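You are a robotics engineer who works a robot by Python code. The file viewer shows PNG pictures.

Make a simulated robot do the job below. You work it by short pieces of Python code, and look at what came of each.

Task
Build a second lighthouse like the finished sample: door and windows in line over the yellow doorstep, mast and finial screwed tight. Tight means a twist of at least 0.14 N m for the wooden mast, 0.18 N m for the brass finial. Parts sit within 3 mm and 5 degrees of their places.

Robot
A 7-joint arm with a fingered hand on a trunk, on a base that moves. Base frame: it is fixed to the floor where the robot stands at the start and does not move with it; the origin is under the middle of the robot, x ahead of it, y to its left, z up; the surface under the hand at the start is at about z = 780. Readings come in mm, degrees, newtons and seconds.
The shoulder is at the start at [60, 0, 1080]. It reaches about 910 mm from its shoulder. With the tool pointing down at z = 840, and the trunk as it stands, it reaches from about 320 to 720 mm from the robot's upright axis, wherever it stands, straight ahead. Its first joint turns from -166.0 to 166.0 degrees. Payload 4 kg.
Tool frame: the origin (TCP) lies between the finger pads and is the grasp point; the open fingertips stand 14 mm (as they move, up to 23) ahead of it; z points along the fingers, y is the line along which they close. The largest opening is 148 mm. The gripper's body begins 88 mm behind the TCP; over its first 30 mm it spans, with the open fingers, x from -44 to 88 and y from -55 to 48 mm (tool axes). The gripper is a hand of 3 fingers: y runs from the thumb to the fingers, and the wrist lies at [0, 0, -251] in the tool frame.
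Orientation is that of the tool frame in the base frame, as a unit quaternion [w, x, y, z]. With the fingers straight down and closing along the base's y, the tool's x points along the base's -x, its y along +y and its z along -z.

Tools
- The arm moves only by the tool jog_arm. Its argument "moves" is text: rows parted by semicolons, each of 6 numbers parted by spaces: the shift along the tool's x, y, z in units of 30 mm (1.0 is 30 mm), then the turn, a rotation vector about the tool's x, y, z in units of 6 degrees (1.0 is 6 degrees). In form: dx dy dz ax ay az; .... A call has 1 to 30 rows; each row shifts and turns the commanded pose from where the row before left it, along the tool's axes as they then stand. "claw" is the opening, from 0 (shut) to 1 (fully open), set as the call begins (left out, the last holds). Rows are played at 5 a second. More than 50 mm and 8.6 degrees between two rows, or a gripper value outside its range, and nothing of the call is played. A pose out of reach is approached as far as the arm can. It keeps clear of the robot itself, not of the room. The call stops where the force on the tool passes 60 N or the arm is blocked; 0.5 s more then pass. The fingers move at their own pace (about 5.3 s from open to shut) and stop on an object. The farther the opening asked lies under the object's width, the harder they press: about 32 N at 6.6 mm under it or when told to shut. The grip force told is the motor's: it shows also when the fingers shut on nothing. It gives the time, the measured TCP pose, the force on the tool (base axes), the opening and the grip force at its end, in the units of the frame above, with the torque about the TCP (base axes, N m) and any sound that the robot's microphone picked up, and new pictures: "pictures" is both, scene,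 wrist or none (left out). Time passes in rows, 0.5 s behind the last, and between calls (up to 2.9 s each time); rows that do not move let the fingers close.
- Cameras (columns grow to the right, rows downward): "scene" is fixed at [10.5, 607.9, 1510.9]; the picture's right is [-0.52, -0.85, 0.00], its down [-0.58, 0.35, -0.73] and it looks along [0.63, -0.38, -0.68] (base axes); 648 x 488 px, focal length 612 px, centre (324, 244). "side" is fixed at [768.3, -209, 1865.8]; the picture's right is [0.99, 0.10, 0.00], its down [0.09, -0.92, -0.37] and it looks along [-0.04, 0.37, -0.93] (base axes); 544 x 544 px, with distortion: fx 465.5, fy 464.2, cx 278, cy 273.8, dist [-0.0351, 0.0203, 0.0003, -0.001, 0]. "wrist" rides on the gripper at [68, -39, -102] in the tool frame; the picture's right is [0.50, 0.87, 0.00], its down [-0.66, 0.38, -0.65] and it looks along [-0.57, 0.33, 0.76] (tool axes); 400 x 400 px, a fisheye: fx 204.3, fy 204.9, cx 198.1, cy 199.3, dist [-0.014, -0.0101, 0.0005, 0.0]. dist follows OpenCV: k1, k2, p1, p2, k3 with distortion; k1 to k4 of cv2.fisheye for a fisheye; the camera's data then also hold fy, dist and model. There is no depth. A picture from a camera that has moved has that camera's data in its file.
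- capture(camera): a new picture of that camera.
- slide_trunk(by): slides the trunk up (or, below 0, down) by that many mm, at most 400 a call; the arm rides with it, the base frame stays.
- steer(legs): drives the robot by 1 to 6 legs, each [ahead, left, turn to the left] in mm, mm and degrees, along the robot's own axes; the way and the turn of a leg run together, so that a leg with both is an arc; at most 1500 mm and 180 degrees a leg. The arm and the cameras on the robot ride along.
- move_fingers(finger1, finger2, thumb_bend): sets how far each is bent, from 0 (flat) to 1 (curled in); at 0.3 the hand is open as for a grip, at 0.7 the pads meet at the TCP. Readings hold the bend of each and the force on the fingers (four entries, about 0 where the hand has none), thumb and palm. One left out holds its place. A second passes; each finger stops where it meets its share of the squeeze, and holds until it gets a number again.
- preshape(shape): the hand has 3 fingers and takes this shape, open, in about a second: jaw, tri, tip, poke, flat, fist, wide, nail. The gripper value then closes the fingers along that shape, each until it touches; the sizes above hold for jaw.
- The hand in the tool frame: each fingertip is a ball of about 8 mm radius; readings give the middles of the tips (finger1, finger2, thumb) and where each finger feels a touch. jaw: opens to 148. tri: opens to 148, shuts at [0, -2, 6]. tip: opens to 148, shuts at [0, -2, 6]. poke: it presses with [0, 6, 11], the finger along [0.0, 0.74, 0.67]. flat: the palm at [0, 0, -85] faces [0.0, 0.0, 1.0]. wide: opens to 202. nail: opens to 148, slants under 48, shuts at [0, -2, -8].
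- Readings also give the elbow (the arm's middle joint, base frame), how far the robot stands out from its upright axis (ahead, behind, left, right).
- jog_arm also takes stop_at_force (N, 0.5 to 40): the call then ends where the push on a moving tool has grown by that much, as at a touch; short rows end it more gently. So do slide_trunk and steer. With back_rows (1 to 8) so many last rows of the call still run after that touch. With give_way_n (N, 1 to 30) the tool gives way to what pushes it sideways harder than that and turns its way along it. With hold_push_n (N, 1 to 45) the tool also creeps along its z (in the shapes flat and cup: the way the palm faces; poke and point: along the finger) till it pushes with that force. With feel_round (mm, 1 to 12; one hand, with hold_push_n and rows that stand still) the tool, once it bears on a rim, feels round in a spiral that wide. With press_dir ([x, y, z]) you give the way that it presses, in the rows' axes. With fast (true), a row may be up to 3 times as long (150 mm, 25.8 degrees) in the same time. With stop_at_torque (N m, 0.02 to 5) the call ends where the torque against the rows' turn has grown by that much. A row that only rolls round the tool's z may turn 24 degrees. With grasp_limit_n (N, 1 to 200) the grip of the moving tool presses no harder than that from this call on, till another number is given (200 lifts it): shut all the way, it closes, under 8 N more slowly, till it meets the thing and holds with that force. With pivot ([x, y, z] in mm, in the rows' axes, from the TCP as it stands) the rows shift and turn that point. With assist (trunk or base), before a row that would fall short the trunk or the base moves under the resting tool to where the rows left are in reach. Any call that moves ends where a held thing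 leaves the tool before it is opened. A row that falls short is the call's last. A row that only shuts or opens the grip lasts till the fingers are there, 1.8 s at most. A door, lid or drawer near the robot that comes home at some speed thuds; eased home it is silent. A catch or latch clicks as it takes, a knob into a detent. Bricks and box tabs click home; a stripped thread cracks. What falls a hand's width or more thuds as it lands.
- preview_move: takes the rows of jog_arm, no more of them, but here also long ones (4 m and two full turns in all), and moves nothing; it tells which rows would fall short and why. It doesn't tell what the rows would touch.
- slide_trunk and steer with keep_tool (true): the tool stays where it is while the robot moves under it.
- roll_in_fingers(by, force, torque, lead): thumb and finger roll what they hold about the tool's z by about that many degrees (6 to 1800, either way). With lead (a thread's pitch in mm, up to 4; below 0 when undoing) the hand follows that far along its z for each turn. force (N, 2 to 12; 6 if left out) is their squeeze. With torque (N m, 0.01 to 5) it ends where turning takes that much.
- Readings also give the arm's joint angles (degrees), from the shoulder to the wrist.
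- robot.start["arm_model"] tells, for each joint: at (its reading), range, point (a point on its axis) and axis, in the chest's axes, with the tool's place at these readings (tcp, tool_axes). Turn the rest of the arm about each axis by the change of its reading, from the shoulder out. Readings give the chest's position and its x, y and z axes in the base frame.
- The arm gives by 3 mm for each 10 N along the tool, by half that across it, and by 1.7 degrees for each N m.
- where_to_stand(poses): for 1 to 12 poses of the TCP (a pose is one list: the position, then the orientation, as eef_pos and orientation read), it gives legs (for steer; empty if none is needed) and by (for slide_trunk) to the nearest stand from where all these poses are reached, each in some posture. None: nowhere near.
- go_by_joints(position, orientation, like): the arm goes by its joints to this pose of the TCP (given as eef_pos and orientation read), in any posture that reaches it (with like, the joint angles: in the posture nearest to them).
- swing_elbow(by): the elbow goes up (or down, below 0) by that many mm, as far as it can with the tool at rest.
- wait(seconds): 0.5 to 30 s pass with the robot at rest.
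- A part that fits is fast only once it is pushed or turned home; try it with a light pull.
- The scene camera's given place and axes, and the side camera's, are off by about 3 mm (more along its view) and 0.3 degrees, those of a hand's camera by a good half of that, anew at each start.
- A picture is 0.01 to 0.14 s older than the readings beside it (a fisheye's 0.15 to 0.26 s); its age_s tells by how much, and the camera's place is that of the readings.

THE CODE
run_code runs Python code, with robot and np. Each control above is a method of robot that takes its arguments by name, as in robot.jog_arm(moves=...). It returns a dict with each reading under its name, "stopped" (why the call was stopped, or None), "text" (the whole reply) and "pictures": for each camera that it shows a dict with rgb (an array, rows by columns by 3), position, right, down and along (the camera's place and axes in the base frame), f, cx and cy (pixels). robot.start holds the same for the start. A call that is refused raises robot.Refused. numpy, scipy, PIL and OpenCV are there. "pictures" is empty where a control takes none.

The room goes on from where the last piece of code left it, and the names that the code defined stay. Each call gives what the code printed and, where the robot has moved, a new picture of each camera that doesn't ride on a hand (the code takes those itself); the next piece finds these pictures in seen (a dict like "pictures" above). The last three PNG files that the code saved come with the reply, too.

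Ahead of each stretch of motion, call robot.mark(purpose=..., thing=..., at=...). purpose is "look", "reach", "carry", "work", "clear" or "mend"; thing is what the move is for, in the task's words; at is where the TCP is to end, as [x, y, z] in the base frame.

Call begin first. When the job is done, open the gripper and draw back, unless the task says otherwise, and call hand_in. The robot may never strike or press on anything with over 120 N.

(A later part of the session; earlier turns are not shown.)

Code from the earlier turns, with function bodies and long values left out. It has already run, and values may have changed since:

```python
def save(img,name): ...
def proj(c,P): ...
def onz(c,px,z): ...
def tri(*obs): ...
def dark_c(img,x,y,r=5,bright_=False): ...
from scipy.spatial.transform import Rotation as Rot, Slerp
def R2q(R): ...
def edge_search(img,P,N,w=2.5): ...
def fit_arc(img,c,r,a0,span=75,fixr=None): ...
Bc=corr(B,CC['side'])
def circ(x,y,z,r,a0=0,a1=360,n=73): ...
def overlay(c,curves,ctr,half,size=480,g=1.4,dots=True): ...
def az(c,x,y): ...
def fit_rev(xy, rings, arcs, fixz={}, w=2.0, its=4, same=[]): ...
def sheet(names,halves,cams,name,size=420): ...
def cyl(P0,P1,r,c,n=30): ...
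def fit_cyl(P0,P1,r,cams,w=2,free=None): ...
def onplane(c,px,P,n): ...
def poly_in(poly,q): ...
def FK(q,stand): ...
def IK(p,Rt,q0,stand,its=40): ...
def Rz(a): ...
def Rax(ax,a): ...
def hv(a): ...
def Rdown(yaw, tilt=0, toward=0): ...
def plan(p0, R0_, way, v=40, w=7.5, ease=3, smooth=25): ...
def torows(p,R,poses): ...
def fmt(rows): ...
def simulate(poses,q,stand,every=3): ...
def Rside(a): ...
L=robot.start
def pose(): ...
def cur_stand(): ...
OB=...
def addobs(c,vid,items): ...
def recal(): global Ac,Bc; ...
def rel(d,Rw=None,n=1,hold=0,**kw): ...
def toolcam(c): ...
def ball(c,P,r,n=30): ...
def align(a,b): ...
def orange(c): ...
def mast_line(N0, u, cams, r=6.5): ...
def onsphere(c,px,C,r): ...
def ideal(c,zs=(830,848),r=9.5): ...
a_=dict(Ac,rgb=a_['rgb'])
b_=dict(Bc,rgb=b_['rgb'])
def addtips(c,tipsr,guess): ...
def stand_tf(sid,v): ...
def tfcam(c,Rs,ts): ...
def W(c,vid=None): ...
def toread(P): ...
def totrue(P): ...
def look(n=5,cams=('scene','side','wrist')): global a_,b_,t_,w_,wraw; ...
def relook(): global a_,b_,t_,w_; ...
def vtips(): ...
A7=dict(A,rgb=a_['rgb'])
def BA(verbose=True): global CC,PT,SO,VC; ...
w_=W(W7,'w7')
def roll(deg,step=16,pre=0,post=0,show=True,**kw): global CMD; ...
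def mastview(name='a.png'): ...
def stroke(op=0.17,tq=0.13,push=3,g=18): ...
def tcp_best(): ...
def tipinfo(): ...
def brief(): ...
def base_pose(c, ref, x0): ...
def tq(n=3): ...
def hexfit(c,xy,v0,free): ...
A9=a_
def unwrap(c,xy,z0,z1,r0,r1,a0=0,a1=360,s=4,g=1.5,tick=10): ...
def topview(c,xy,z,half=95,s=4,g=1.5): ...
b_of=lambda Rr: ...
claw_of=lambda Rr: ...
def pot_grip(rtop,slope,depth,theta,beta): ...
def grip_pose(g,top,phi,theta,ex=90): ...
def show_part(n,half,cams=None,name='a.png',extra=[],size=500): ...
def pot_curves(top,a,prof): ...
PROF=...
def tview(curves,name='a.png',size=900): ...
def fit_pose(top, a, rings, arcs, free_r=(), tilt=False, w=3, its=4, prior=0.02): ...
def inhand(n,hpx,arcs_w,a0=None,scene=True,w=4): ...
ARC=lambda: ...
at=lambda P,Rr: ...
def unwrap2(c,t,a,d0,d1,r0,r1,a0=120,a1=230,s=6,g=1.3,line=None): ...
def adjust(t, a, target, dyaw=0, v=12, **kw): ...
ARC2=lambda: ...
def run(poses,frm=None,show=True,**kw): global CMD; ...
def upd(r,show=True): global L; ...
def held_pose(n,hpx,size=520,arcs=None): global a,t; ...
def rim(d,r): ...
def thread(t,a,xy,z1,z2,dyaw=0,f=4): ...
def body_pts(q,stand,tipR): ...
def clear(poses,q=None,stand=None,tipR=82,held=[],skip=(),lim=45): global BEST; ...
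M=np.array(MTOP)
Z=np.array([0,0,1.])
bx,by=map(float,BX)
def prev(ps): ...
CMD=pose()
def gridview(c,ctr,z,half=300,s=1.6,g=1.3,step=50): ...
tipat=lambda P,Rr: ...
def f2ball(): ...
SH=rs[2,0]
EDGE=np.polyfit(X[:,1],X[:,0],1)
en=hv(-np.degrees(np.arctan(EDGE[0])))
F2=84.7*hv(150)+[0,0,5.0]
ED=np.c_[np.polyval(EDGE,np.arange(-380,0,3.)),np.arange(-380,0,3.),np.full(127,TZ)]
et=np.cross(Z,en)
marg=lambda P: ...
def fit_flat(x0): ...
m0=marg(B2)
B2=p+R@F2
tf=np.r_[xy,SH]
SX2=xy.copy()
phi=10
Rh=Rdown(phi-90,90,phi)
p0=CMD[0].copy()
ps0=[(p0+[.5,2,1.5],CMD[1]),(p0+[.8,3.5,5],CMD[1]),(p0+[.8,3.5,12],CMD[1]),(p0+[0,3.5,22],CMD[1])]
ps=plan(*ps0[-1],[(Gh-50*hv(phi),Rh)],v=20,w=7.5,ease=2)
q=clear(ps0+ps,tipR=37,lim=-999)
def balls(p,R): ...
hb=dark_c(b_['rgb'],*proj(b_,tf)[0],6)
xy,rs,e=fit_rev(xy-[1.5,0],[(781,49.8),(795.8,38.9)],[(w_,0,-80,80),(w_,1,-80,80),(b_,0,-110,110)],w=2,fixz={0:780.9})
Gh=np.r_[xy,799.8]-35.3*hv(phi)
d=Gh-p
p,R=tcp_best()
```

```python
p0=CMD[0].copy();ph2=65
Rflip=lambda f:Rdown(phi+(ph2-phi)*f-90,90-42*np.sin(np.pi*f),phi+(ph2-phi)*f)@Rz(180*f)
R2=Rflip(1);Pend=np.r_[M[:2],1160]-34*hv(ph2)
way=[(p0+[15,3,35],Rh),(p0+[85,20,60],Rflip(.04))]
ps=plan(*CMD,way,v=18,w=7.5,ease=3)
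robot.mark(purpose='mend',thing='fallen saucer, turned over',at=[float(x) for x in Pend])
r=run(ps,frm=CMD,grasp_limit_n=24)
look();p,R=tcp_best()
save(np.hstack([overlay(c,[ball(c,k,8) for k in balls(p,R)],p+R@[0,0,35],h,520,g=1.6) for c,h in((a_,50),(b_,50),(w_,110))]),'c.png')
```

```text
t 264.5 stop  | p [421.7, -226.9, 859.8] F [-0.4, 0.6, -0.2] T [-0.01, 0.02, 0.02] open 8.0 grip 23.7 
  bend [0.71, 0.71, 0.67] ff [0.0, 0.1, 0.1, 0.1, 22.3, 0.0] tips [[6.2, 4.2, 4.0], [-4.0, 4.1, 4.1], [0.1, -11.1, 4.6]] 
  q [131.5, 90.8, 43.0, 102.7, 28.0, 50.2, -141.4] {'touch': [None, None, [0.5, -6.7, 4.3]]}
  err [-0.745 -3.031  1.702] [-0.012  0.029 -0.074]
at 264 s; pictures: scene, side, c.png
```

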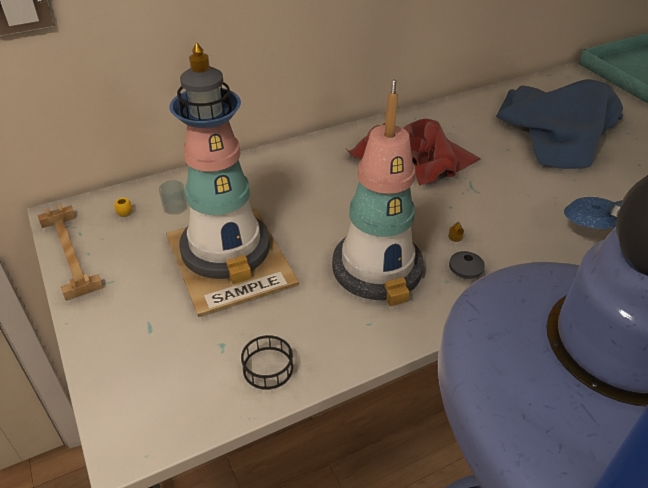

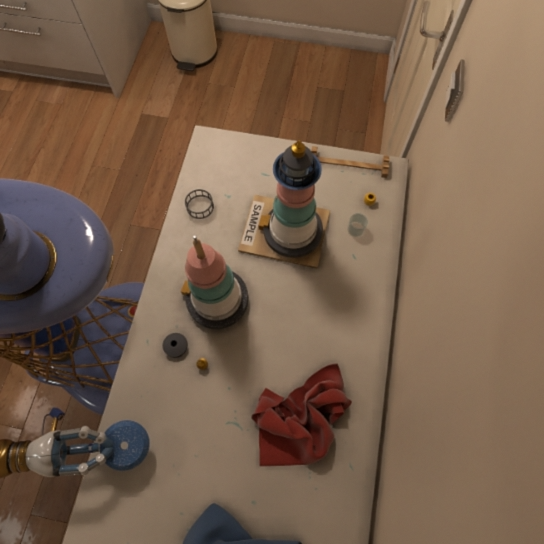

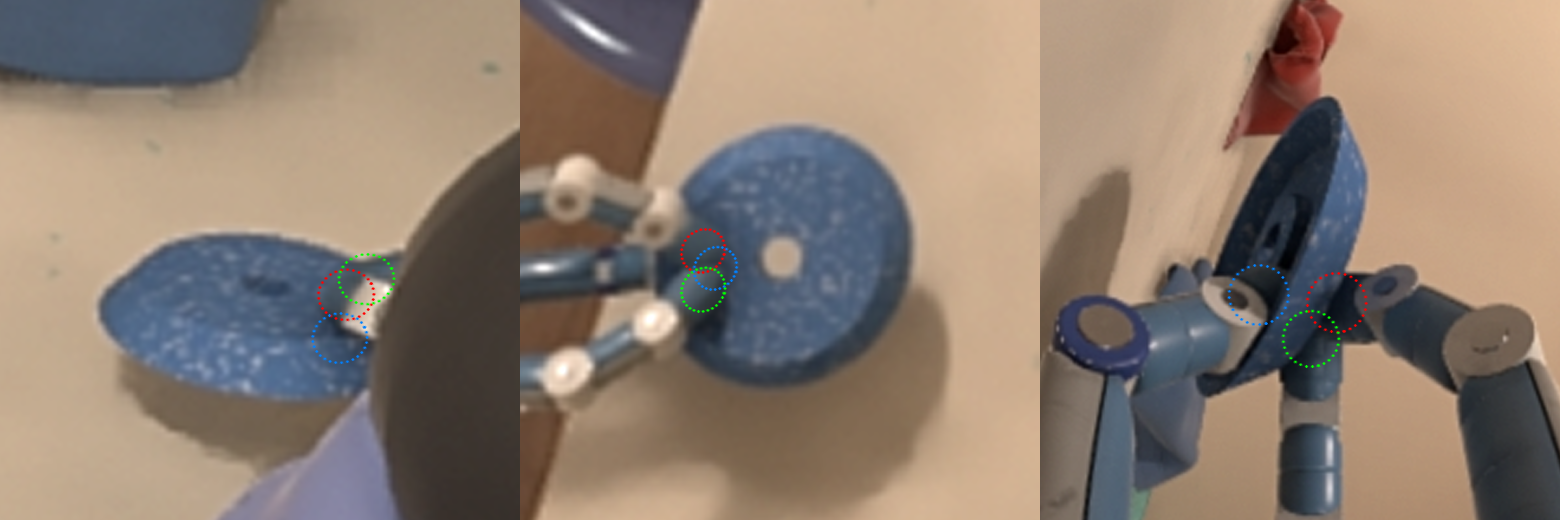

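```python
PROF['sauc_up']=[(0,7.4),(0,39),(15,49.8)]
ctr=p+R@[0,0,35]
hb=dark_c(b_['rgb'],*(proj(b_,ctr)[0]+[-.5,-1]),6,True);ha=dark_c(a_['rgb'],*(proj(a_,ctr)[0]+[1,4]),5);th,e=tri((b_,hb),(a_,ha));print(th,e)
arcs=[(b_,0,0,354),(a_,0,0,354),(b_,2,-60,170),(a_,2,-90,30),(a_,1,190,250),(w_,2,-70,120)]
t,a,rs,e=fit_pose(th,R@[0.03,1,0.05],PROF['sauc_up'],arcs,tilt=True,w=4);t,a,rs,e=fit_pose(t,a,PROF['sauc_up'],arcs,tilt=True,w=3);print(t,a,e)
save(np.hstack([overlay(c,pot_curves(t,a,PROF['sauc_up']),t,h,520,g=1.6) for c,h in((a_,40),(b_,35),(w_,90))]),'c.png')
top_t=R.T@(t-p);ax_t=-R.T@a;print(top_t,ax_t)   # top_t: centre of the underside; ax_t: up when right side up
PROF['saucer']=[(-10,7.5),(-15,49.8),(-10,18),(0,39)]
R2v=align(R2@ax_t,Z)@R2;Pend=at(np.r_[M[:2],1160],R2v)[0]
ph2=65;cor=Slerp([0,1],Rot.from_matrix([np.eye(3),align(R2@ax_t,Z)]))
pts=np.array([CMD[0],(500,-200,885),(560,-150,905),(560,-70,1010),(555,40,1150),Pend]);fs=[.04,.28,.55,.82,.97,1]
way=[(np.array([np.interp(f,fs,pts[:,k]) for k in range(3)]),cor(f).as_matrix()@Rflip(f)) for f in (.16,.28,.41,.55,.68,.82,.9,.97,1)]
ps=plan(*CMD,way,v=24,w=7.5,ease=3,smooth=20)
q=clear(ps,tipR=10,held=rim(-15,50)+rim(0,39)+rim(0,10));print(prev(way))
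```

```text
[ 452.871 -216.742  851.81 ] [array([-0.42,  0.24]), array([-0.59, -0.01])]
[ 453.117 -216.468  852.174] [ 0.195 -0.081  0.977] 0.3743714646645824
[ 2.084 -5.757 32.448] [-0.005 -0.996 -0.084]
rows 32 ikerr 0.0 qend [ 66.  26.  30. 129.  70.  81.  31.] qmin [  66.   26.   19.  104.   28.   36. -140.] qmax [131.  90.  43. 129.  70.  84.  31.] {'table/fing': (26, 0), 'table/cam': (40, 0), 'table/held': (35, 5), 'mast/fing': (24, 31), 'mast/held': (25, 27)}
['every row is in reach', 'fingertips at the last pose, as now bent (base frame): [[575.0, 114.0, 1152.0], [566.0, 118.0, 1152.0], [570.0, 118.0, 1167.0]]']
at 264 s; pictures: scene, side, c.png
```

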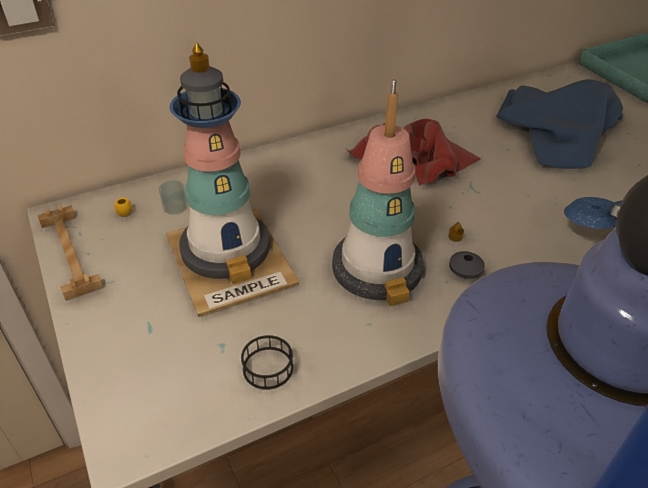

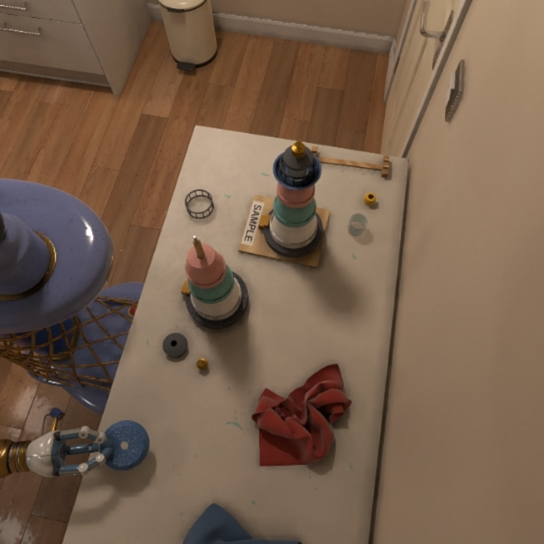

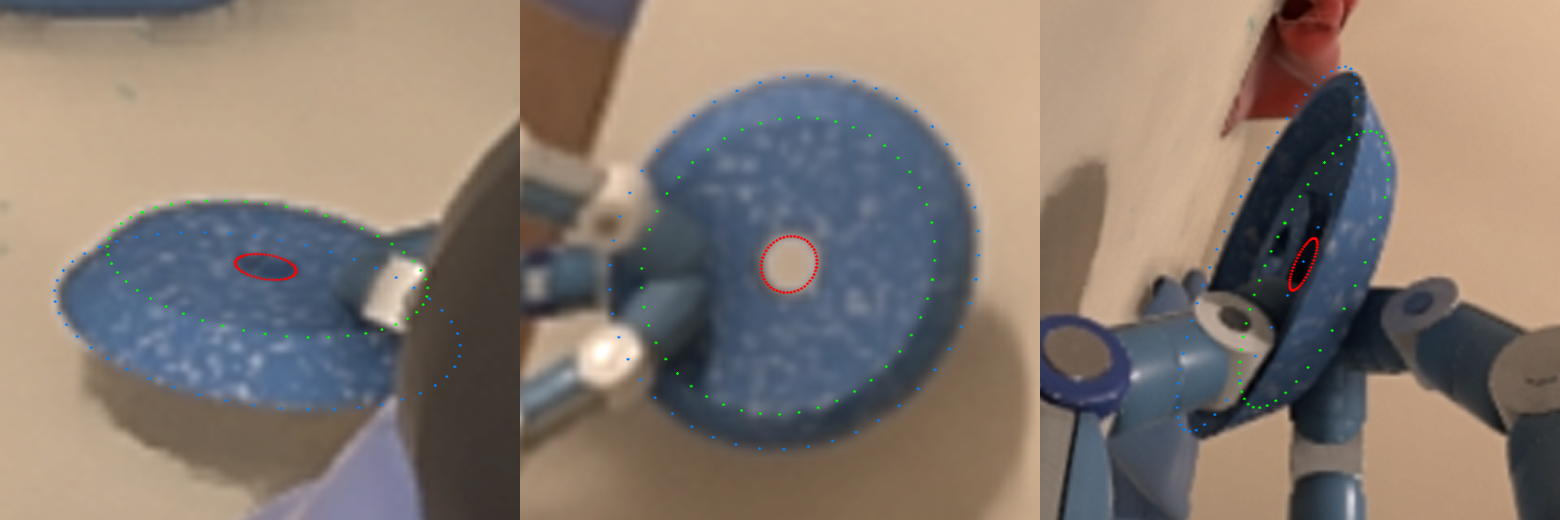

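```python
pts[-1]=np.r_[M[:2],1152]-cor(.4).as_matrix()@R2@top_t;pts[-2,2]=1148
way=[(np.array([np.interp(f,fs,pts[:,k]) for k in range(3)]),cor(.4*f).as_matrix()@Rflip(f)) for f in (.16,.28,.41,.55,.68,.82,.9,.97,1)]
ps=plan(*CMD,way,v=26,w=8,ease=3,smooth=15)
q=clear(ps,tipR=10,held=rim(-15,50)+rim(0,39)+rim(0,10));assert min(v[0] for v in BEST.values())>10
robot.mark(purpose='carry',thing='saucer',at=[float(x) for x in pts[-1]-[0,0,95]])
r=run(ps,frm=CMD)
look();p,R=tcp_best();t=p+R@top_t;a=R@ax_t;print(t,a)
save(np.hstack([overlay(c,pot_curves(t,a,PROF['saucer'])+[circ(*M,2.5,n=20)],t,h,520,g=1.4) for c,h in((a_,60),(b_,50),(w_,110))]),'b.png')
```

```text
rows 30 ikerr 0.0 qend [ 66.  30.  31. 129.  70.  81.  28.] qmin [  66.   30.   20.  104.   28.   37. -140.] qmax [131.  90.  43. 129.  70.  85.  28.] {'table/fing': (26, 0), 'table/cam': (40, 0), 'table/held': (35, 4), 'mast/fing': (18, 29), 'mast/held': (23, 26)}
t 270.9 stop  | p [569.1, 112.2, 1148.5] F [0.1, -0.6, -1.2] T [-0.02, 0.01, -0.04] open 8.0 grip 24.6 
  bend [0.71, 0.71, 0.67] ff [0.1, 0.1, 0.1, 0.0, 21.6, 0.0] tips [[6.2, 4.2, 4.0], [-4.0, 4.1, 4.1], [0.1, -11.1, 4.6]] 
  q [65.5, 29.5, 29.8, 129.0, 70.0, 81.7, 28.1] {'touch': [None, None, [1.1, -6.8, 2.0]]}
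  err [ 0.286 -0.095  1.159] [-0.027  0.293 -0.009]
[ 585.021  140.587 1153.143] [-0.019 -0.042  0.999]
at 271 s; pictures: scene, side, b.png
```

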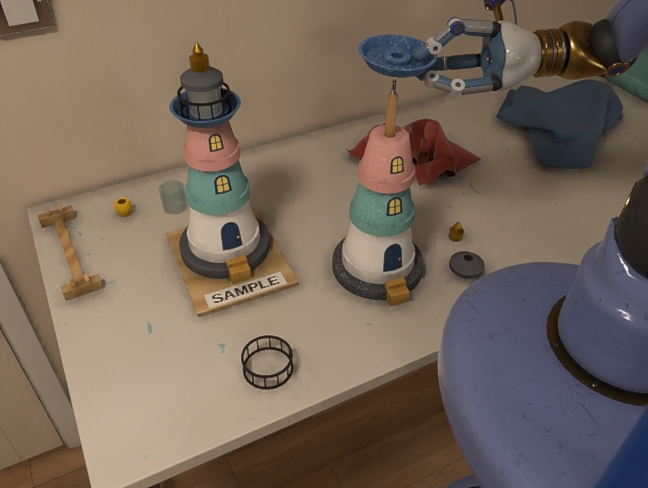

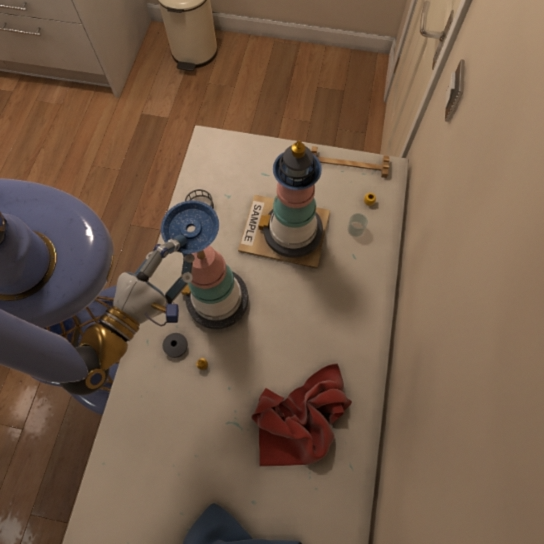

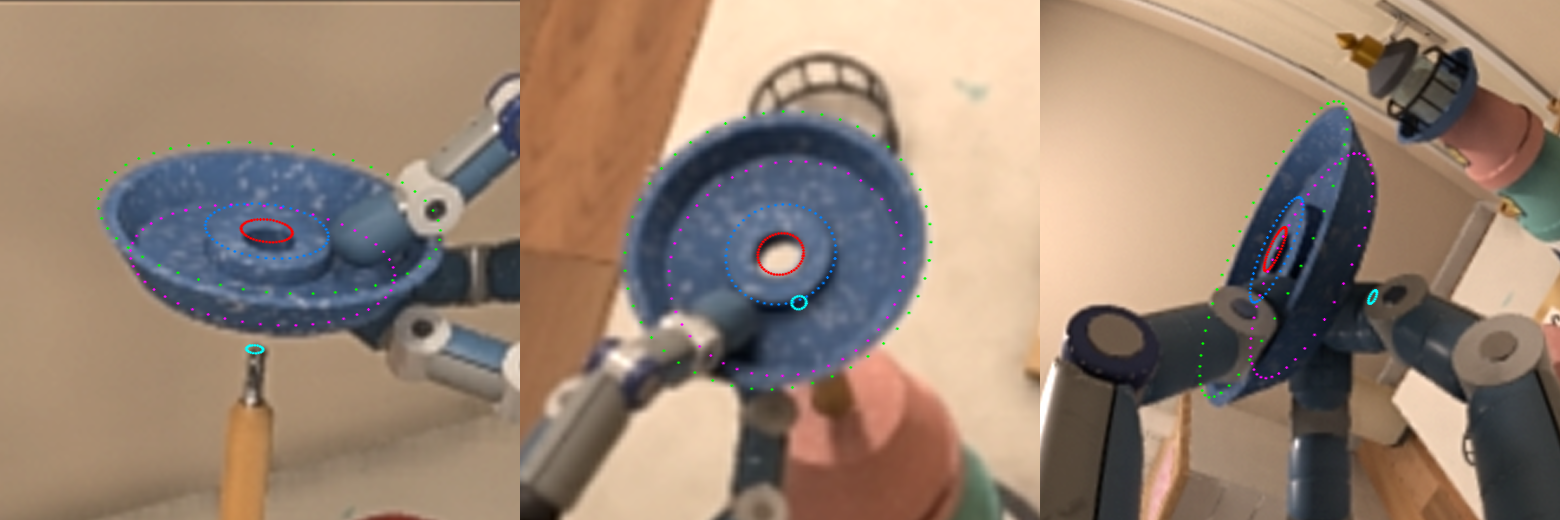

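```python
arcs=[(a_,0,0,354),(a_,1,60,270),(a_,3,-50,30),(b_,1,-10,270),(w_,1,60,200),(w_,1,-60,60),(w_,3,-20,60)]
t,a,rs,e=fit_pose(t-[0,0,1],a,PROF['saucer'],arcs[:4],tilt=True,w=3);print(t,a,e)
def mast_cv(c): return list(cyl(np.r_[M[:2],1045],np.r_[M[:2],1105],6.5,c))+[circ(*M,2.5,n=20)]
save(np.hstack([overlay(c,pot_curves(t,a,PROF['saucer'])+mast_cv(c),t-[0,0,25],h,520,g=1.4) for c,h in((a_,60),(b_,50),(w_,150))]),'b.png')
def mast_off(c,z0=1055,z1=1100,r=6.5,xy=None):
    xy=M[:2] if xy is None else xy;A_,B_=cyl(np.r_[xy,z0],np.r_[xy,z1],r,c);n=(A_-B_)[0]/(2*r);o=[]
    for P in(A_,B_):
        q_=proj(c,P);N=proj(c,P+n)-q_;s=np.linalg.norm(N,axis=1);N/=s[:,None];E,g=edge_search(c['rgb'],q_,N,2.5);o.append(np.median(((E-q_)*N).sum(1)/s))
    return n,np.round(o,2),round(np.mean(o),2)
print(mast_off(a_))
```

```text
[ 583.207  140.928 1151.005] [-0.036 -0.047  0.998] 0.2709739202240393
(array([-0.628, -0.778,  0.   ]), array([0.95, 0.14]), np.float64(0.54))
at 271 s; pictures: b.png
```

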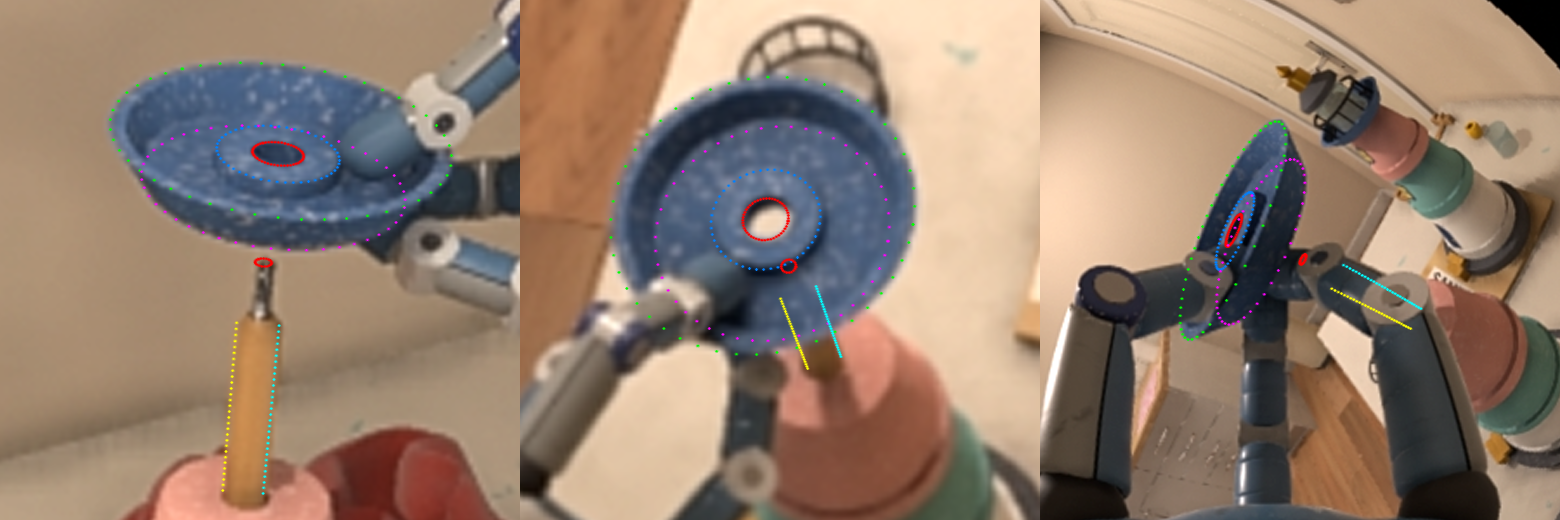

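```python
M=np.array([584.25,140.7,1125.5]);top_t=R.T@(t-p);ax_t=R.T@a
r=thread(t,a,M[:2],1122,1062,f=4)
look();p,R=tcp_best();t=p+R@top_t;a=R@ax_t;print(t,a)
t,a,rs,e=fit_pose(t,a,PROF['saucer'],[(a_,1,60,160),(a_,1,200,270),(a_,3,-50,30),(b_,1,-10,270)],tilt=True,w=3);print(t,a,e)
save(np.hstack([overlay(c,pot_curves(t,a,PROF['saucer'])+mast_cv(c)+[circ(*M[:2],1044,26.5)],t,h,520,g=1.4) for c,h in((a_,60),(b_,50),(w_,150))]),'b.png')
print([(round(np.linalg.norm(k[:2]-M[:2]),1),round(k[2],1)) for k in balls(p,R)])
```

```text
t 275.0 stop  | p [569.5, 109.3, 1061.4] F [0.9, -0.8, -1.5] T [-0.02, 0.04, -0.01] open 8.0 grip 23.6 
  bend [0.71, 0.71, 0.67] ff [0.0, 0.0, 0.0, 0.1, 21.6, 0.0] tips [[6.2, 4.2, 4.0], [-4.0, 4.1, 4.1], [0.1, -11.1, 4.6]] 
  q [63.0, 42.6, 26.9, 127.4, 66.3, 72.9, 19.5] {'touch': [None, None, [0.3, -7.0, 2.7]]}
  err [-0.306 -2.698  1.204] [-0.01  -0.325  0.157]
[ 584.357  139.816 1062.725] [-0.01  -0.002  1.   ]
[ 584.573  141.011 1062.382] [-0.01  -0.015  1.   ] 0.3298223842672222
[(np.float64(29.5), np.float64(1055.8)), (np.float64(28.9), np.float64(1055.6)), (np.float64(26.5), np.float64(1075.3))]
at 275 s; pictures: scene, side, b.png
```

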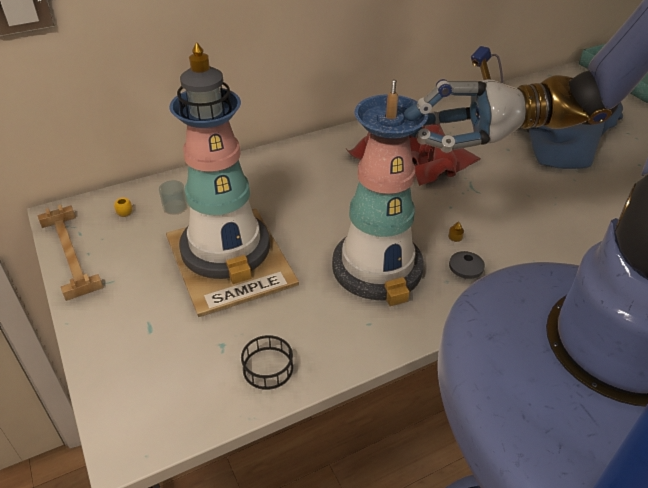

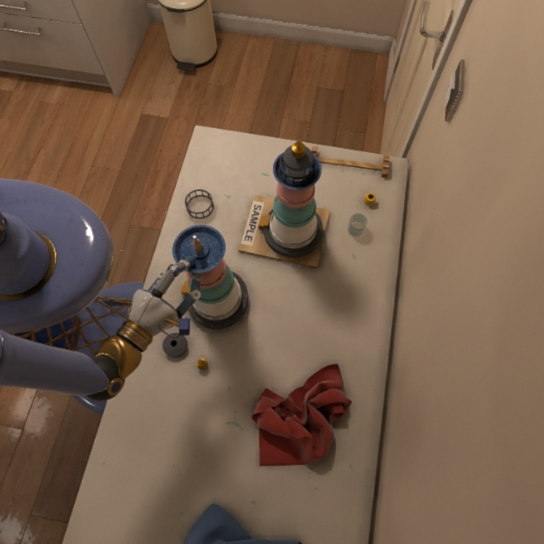

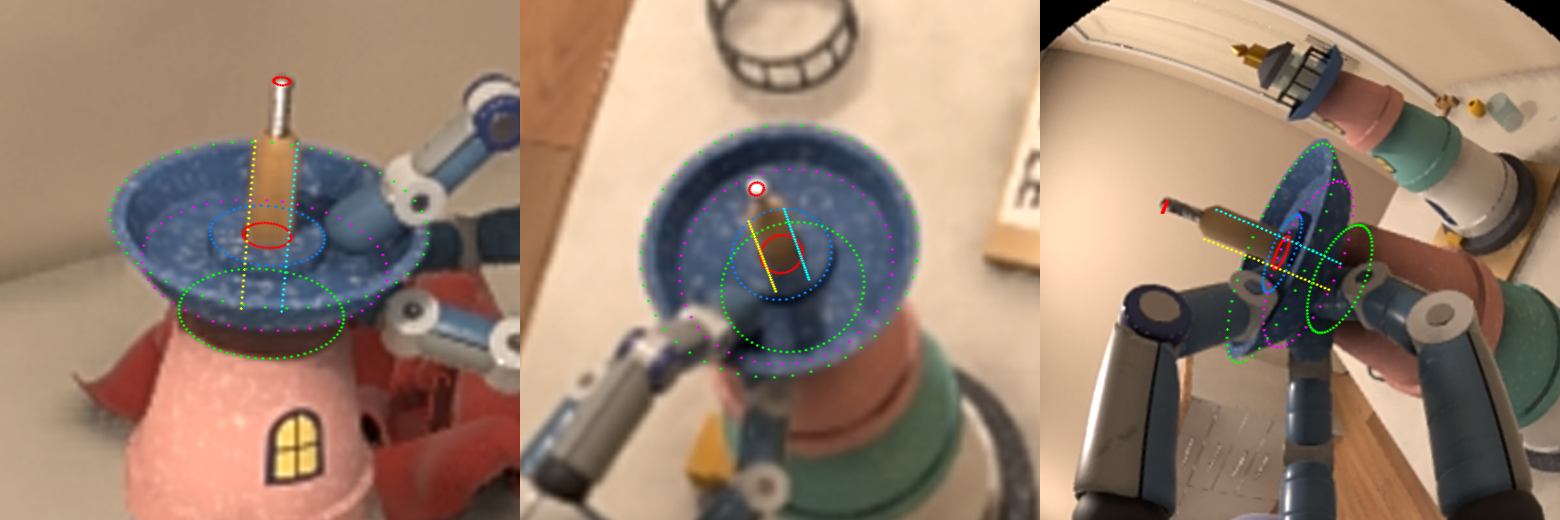

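```python
p0=CMD[0].copy();bk=-hv(ph2)
robot.mark(purpose='clear',thing='saucer',at=[float(x) for x in p0+45*bk])
ps=[(p0+b*bk+[0,0,z],CMD[1]) for b,z in((.1,-.3),(.3,-.6),(.6,-1),(1.2,-1),(2,-1),(3,-1),(4,-1),(5,-1),(6,-1),(7,-1),(8.5,-1),(11,-1),(16,0),(25,0),(36,0),(45,0))]
r=run(ps,frm=CMD,claw=0.42)
look();p,R=tcp_best()
t,a,rs,e=fit_pose(np.r_[M[:2],1044.5],Z,PROF['saucer'],[(a_,1,60,160),(a_,1,200,270),(a_,3,-50,30),(b_,1,-10,270)],tilt=True,w=3);print(t,a,e)
save(np.hstack([overlay(c,pot_curves(t,a,PROF['saucer'])+mast_cv(c),t,h,520,g=1.4) for c,h in((a_,60),(b_,50),(w_,150))]),'b.png')
```

```text
t 279.6 stop  | p [549.5, 69.9, 1062.1] F [-0.6, -0.6, -0.4] T [-0.01, -0.02, -0.01] open 62.8 grip 0.1 
  bend [0.53, 0.53, 0.53] ff [0.0, 0.0, 0.0, 0.0, 0.0, 0.0] tips [[33.8, 19.9, 5.7], [-34.3, 20.9, 6.4], [-0.8, -38.7, 6.4]] 
  q [66.6, 42.4, 23.4, 124.8, 60.6, 77.8, 21.3] {}
  err [-1.288 -1.315  1.904] [-0.012 -0.332 -0.001]
[ 585.185  141.349 1043.693] [ 0.001 -0.003  1.   ] 0.2236032104870723
at 280 s; pictures: scene, side, b.png
```

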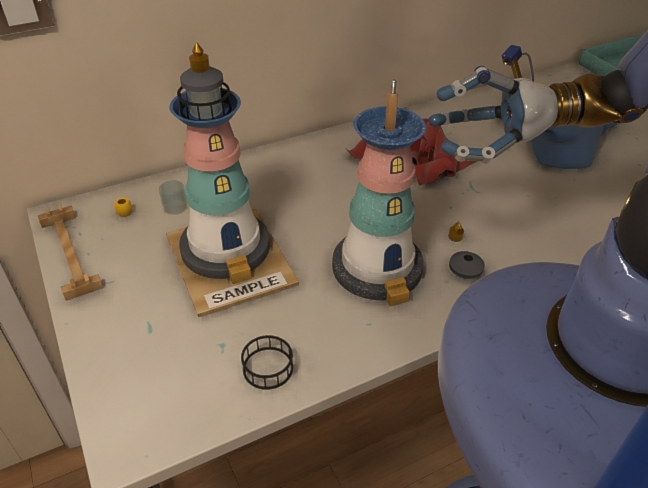

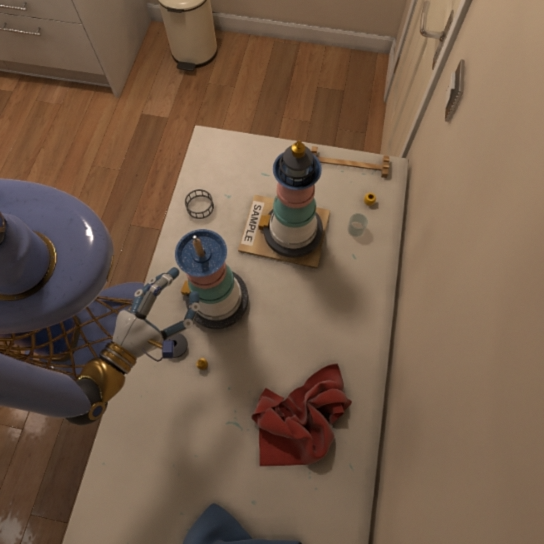

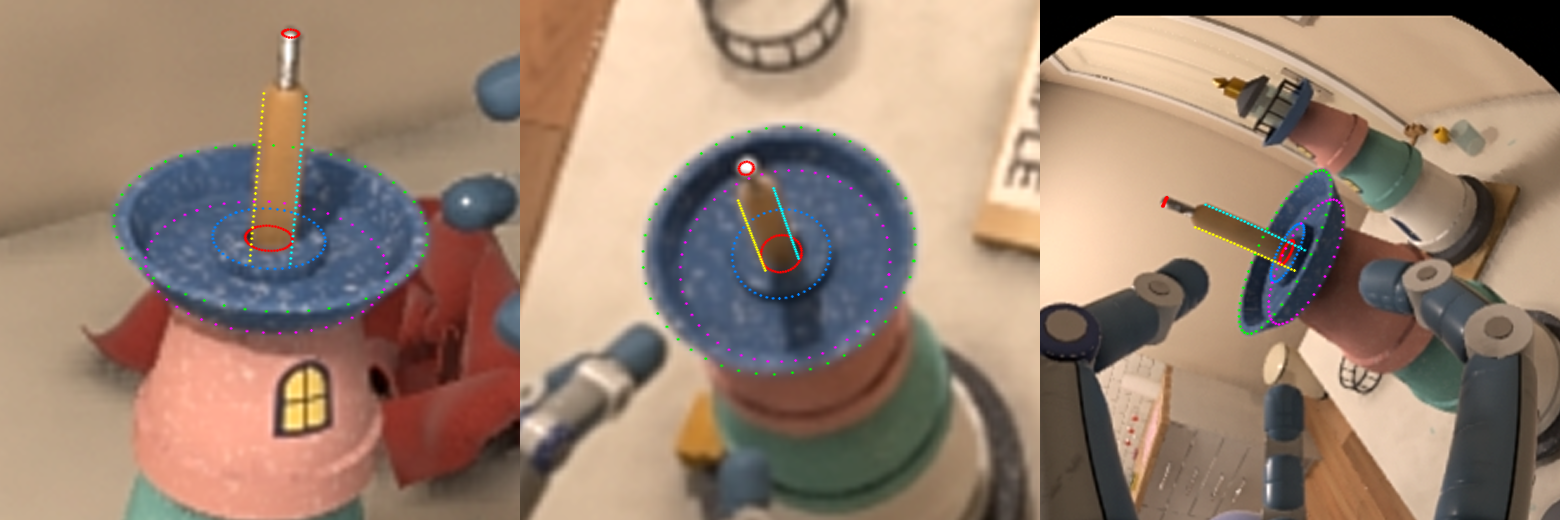

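```python
OB['tower'].append((bx,by,50,1059));SAU=t.copy()
cv=lambda x,y:[circ(x,y,z,290,n=145) for z in(100,200,300)]
save(np.hstack([overlay(Bc,cv(0,0),[150,0,200],130,700),overlay(b_,cv(132,107),[250,100,200],130,700)]),'a.png')
print(L['stands out'],robot.start['stands out'])
save(overlay(w_,[np.linspace([480,599,0],[480,599,750],40)],w_['position']+100*w_['along'],200,900),'b.png')
save(gridview(b_,(720,450),782,half=350,s=1.4),'c.png')
print(PT)
```

```text
[468.0, 329.0, 332.0, 323.0] [457.0, 285.0, 333.0, 261.0]
{'bead': array([946.404, 457.47 , 807.543]), 'board1': array([617.16 , 275.113, 788.416]), 'board2': array([638.673, 441.494, 788.589]), 'board3': array([842.904, 416.383, 789.452]), 'corner': array([1053.205,  609.438,  780.736]), 'mt': array([ 586.999,  150.144, 1130.23 ]), 'nut': array([1022.285,  561.453,  811.138]), 'pink': array([912.854, 219.551, 852.597]), 'r1': array([790.759, 552.588, 802.386]), 'r2': array([796.371, 612.166, 802.108]), 'roof': array([692.22 ,   9.291, 806.921]), 'sampletip': array([ 750.708,  341.885, 1159.978]), 'saucer': array([865.791,  88.301, 791.402]), 'sp1': array([568.648, 433.963, 780.728]), 'sp2': array([658.514, 513.678, 780.742]), 'sp3': array([643.136, -69.977, 780.722]), 'sp4': array([496.972,  62.323, 780.699]), 'sp5': array([489.585, 223.318, 780.731]), 'sp6': array([434.591,  17.434, 780.707]), 'sp7': array([871.273, 546.633, 780.718]), 'sp8': array([896.021, 514.771, 780.731]), 'sp9': array([732.775, 619.575, 780.801]), 'stb': array([587.842, 151.084, 808.696]), 'stud': array([587.813, 151.092, 824.853]), 'teal': array([521.561, 551.319, 868.515]), 'white': array([ 564.65 , -166.27 ,  885.804]), 'wt': array([735.074, 585.401, 812.612])}
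at 280 s; pictures: a.png, b.png, c.png
```

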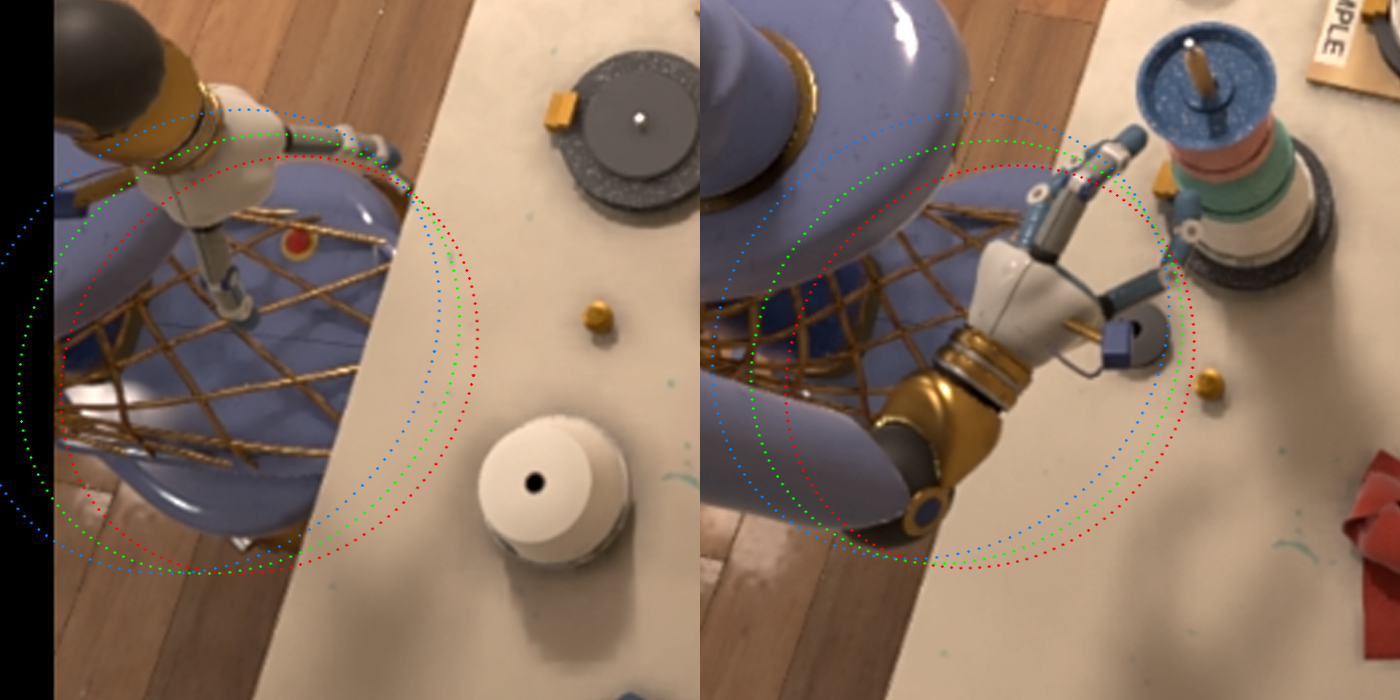

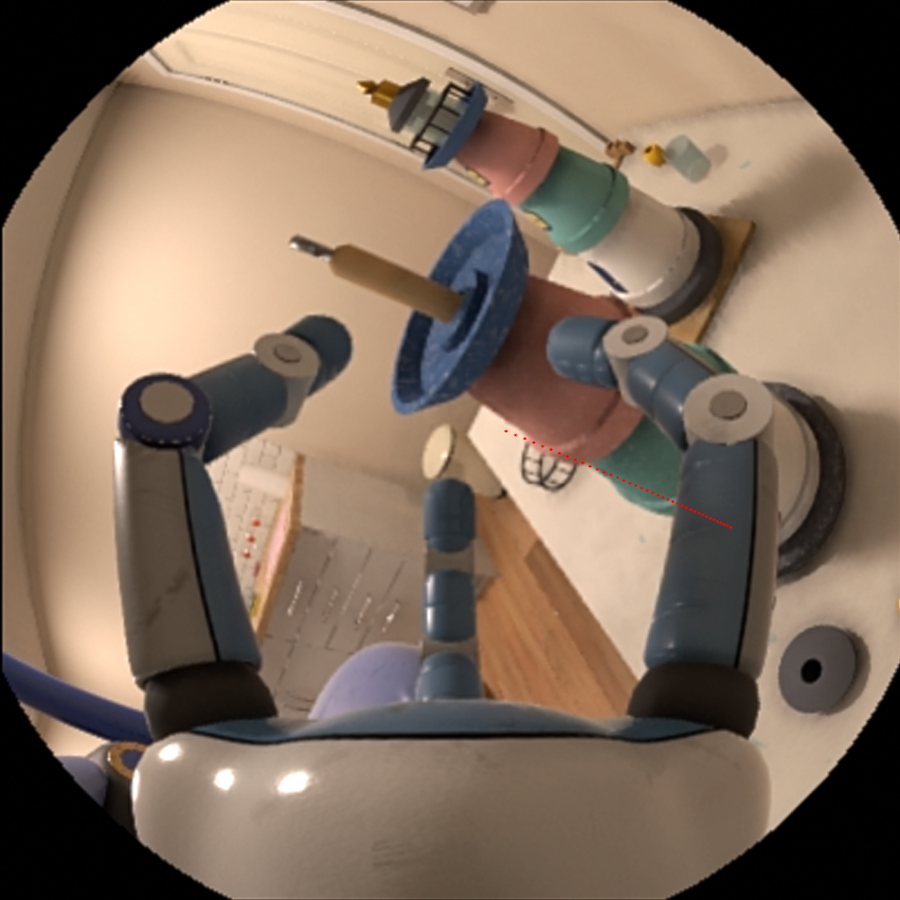

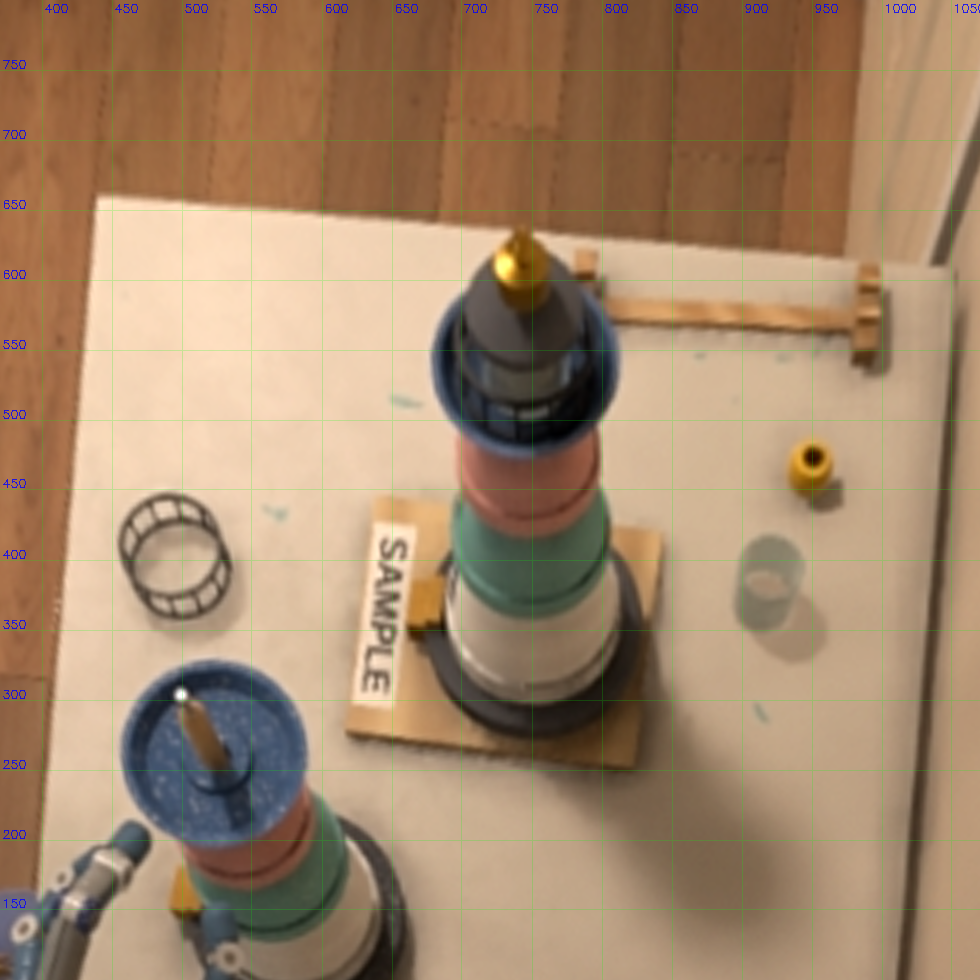

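```python
OB['sample']=[(750.7,341.9,75,812),(750.7,341.9,60,835),(750.7,341.9,55,860),(750.7,341.9,51,925),(750.7,341.9,45,1000),(750.7,341.9,50,1069),(750.7,341.9,37,1090),(750.7,341.9,29,1112),(750.7,341.9,13,1160)]
GL=np.array([915,370.5,803.]);BD=np.array([946.4,457.5,795.5])
def clr(p,R,q0,stand,tipR=38):
    q,e=IK(p,R,q0,stand);S,_,_=body_pts(q,stand,tipR);X=np.array([s[0] for s in S]);rr=np.array([s[1] for s in S])
    d=np.min([np.hypot(np.maximum(np.hypot(X[:,0]-x,X[:,1]-y)-r,0),np.maximum(X[:,2]-z,0))-rr for x,y,r,z in OB['sample']])
    return q,e,d
for y in(420,480,540,600):
    st=(155,y,0,1149)
    for nm,P in(('glass',GL),('bead',BD)):
        done=False
        for tilt in range(12,45,2):
            for tw in range(10,-80,-5):
                Rr=Rdown(tw-30,tilt,tw);q,e,d=clr(P-Rr@[0,0,5],Rr,[5,75,0,45,0,45,-60],st)
                if e<.5 and q[3]>28 and d>20: print(y,nm,tilt,tw,np.round(q),round(d));done=True;break
            if done: break
save(np.hstack([A7['rgb'],A9['rgb']]),'a.png')
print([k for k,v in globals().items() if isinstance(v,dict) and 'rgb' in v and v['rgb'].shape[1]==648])
```

```text
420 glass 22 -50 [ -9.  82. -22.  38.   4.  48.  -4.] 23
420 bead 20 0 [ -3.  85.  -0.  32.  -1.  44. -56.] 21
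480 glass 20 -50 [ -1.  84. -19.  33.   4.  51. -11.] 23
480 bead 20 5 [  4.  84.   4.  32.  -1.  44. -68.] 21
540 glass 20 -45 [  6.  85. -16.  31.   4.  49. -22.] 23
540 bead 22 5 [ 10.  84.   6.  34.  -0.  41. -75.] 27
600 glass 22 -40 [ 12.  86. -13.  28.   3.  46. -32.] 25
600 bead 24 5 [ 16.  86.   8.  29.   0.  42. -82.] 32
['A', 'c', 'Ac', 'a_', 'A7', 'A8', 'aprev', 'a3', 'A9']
at 280 s; pictures: a.png
```

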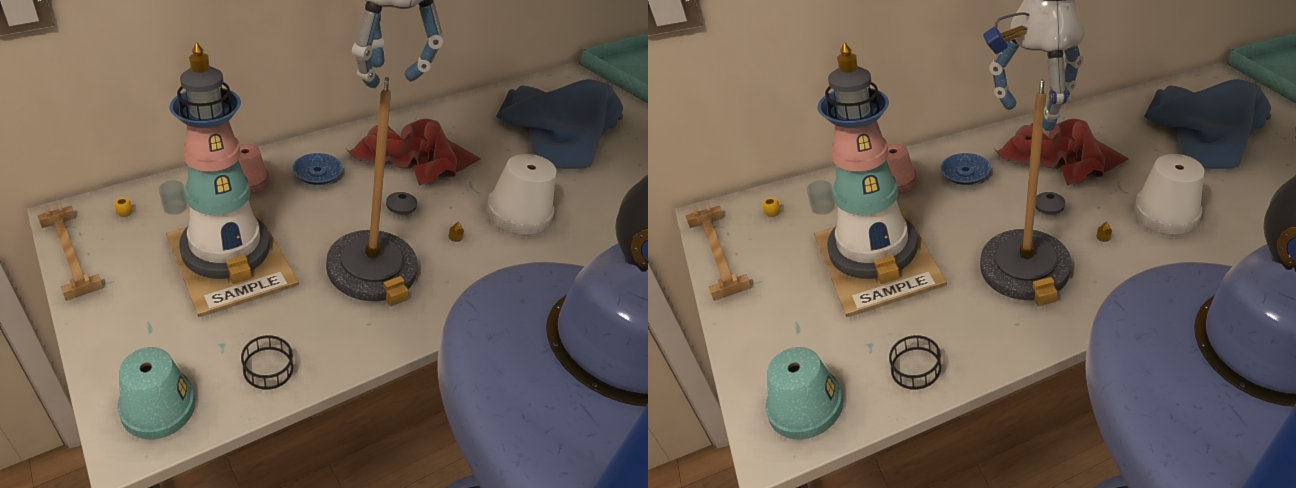

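```python
OB['rest']=[(x,y,32,815) for x,y in((793,582),(990,565))]+[(x,580-(x-793)*.085,10,795) for x in range(810,990,15)]
st=(152,430,0,1149);p0,R0c=CMD
Rb=Rdown(-40,22,-10);Gb=BD-Rb@[0,0,5]
way=[(p0+[-20,-25,40],Rdown(175,65,60)),((500,50,1130),Rdown(250,30,30)),((490,107,1110),Rdown(320,15,-10))]
ps1=plan(p0,R0c,way,v=30,w=8.3,ease=2);q=clear(ps1,tipR=39)
pA=ps1[-1][0]+[20,323,0]
ps2=plan(pA,ps1[-1][1],[((720,500,1000),Rb),(Gb+[-30,10,55],Rb),(Gb,Rb)],v=35);q=clear(ps2,q=q,stand=st,tipR=35)
Rp=Rdown(-32,22,-2)
ps3=plan(Gb,Rb,[(Gb+[-30,10,60],Rb),((690,490,1060),Rb),((590,320,1175),Rp),((*M[:2],1175),Rp),((*M[:2],1072),Rp)],v=35);q=clear(ps3,q=q,stand=st,tipR=22)
Rgl=Rdown(-80,24,-50);Gg=GL-Rgl@[0,0,5]
ps4=plan(*ps3[-1],[((*M[:2],1165),Rp),((590,320,1165),Rp),((720,510,1020),Rgl),(Gg+[-30,35,65],Rgl),(Gg,Rgl)],v=35);q=clear(ps4,q=q,stand=st,tipR=40,skip=('bead',))
```

```text
rows 26 ikerr 0.0 qend [ 51. -25.  42. 137.  22.  49. -73.] qmin [ 51. -25.  23. 125.  22.  49. -73.] qmax [ 70.  41.  42. 138.  60.  77.  20.] {'tower/fing': (26, 0)}
rows 19 ikerr 0.0 qend [  8.  88.  43.  34. -61.  48. -26.] qmin [  8. -24.  40.  34. -65.  34. -71.] qmax [ 70.  88.  74. 137.  22.  48.   8.] {'table/fing': (-1, 18), 'sample/fing': (43, 11), 'sample/fore': (7, 18), 'glass/fing': (19, 18), 'bead/fing': (9, 17)}
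rows 29 ikerr 0.0 qend [106.  42.  83. 112. -43.  47. -65.] qmin [  9.  10.  41.  38. -64.  39. -69.] qmax [118.  86. 116. 121. -19.  61.   3.] {'table/fing': (9, 0), 'sample/fing': (40, 7), 'sample/fore': (10, 0), 'glass/fing': (25, 0), 'bead/fing': (-3, 0), 'mast/fing': (7, 28), 'mast/hand': (32, 28), 'tower/fing': (-5, 28)}
rows 28 ikerr 29.9 qend [164. -84. 138.  39.  28.  48. -12.] qmin [107. -84.  84.  39. -42.  35. -68.] qmax [164.  41. 138. 122.  34.  59. -12.] {'table/fing': (18, 26), 'sample/fing': (31, 25), 'sample/fore': (42, 26), 'glass/fing': (-1, 27), 'mast/fing': (19, 0), 'mast/hand': (39, 0), 'tower/fing': (0, 0)}
at 280 s; pictures: none, as the robot has not moved
```

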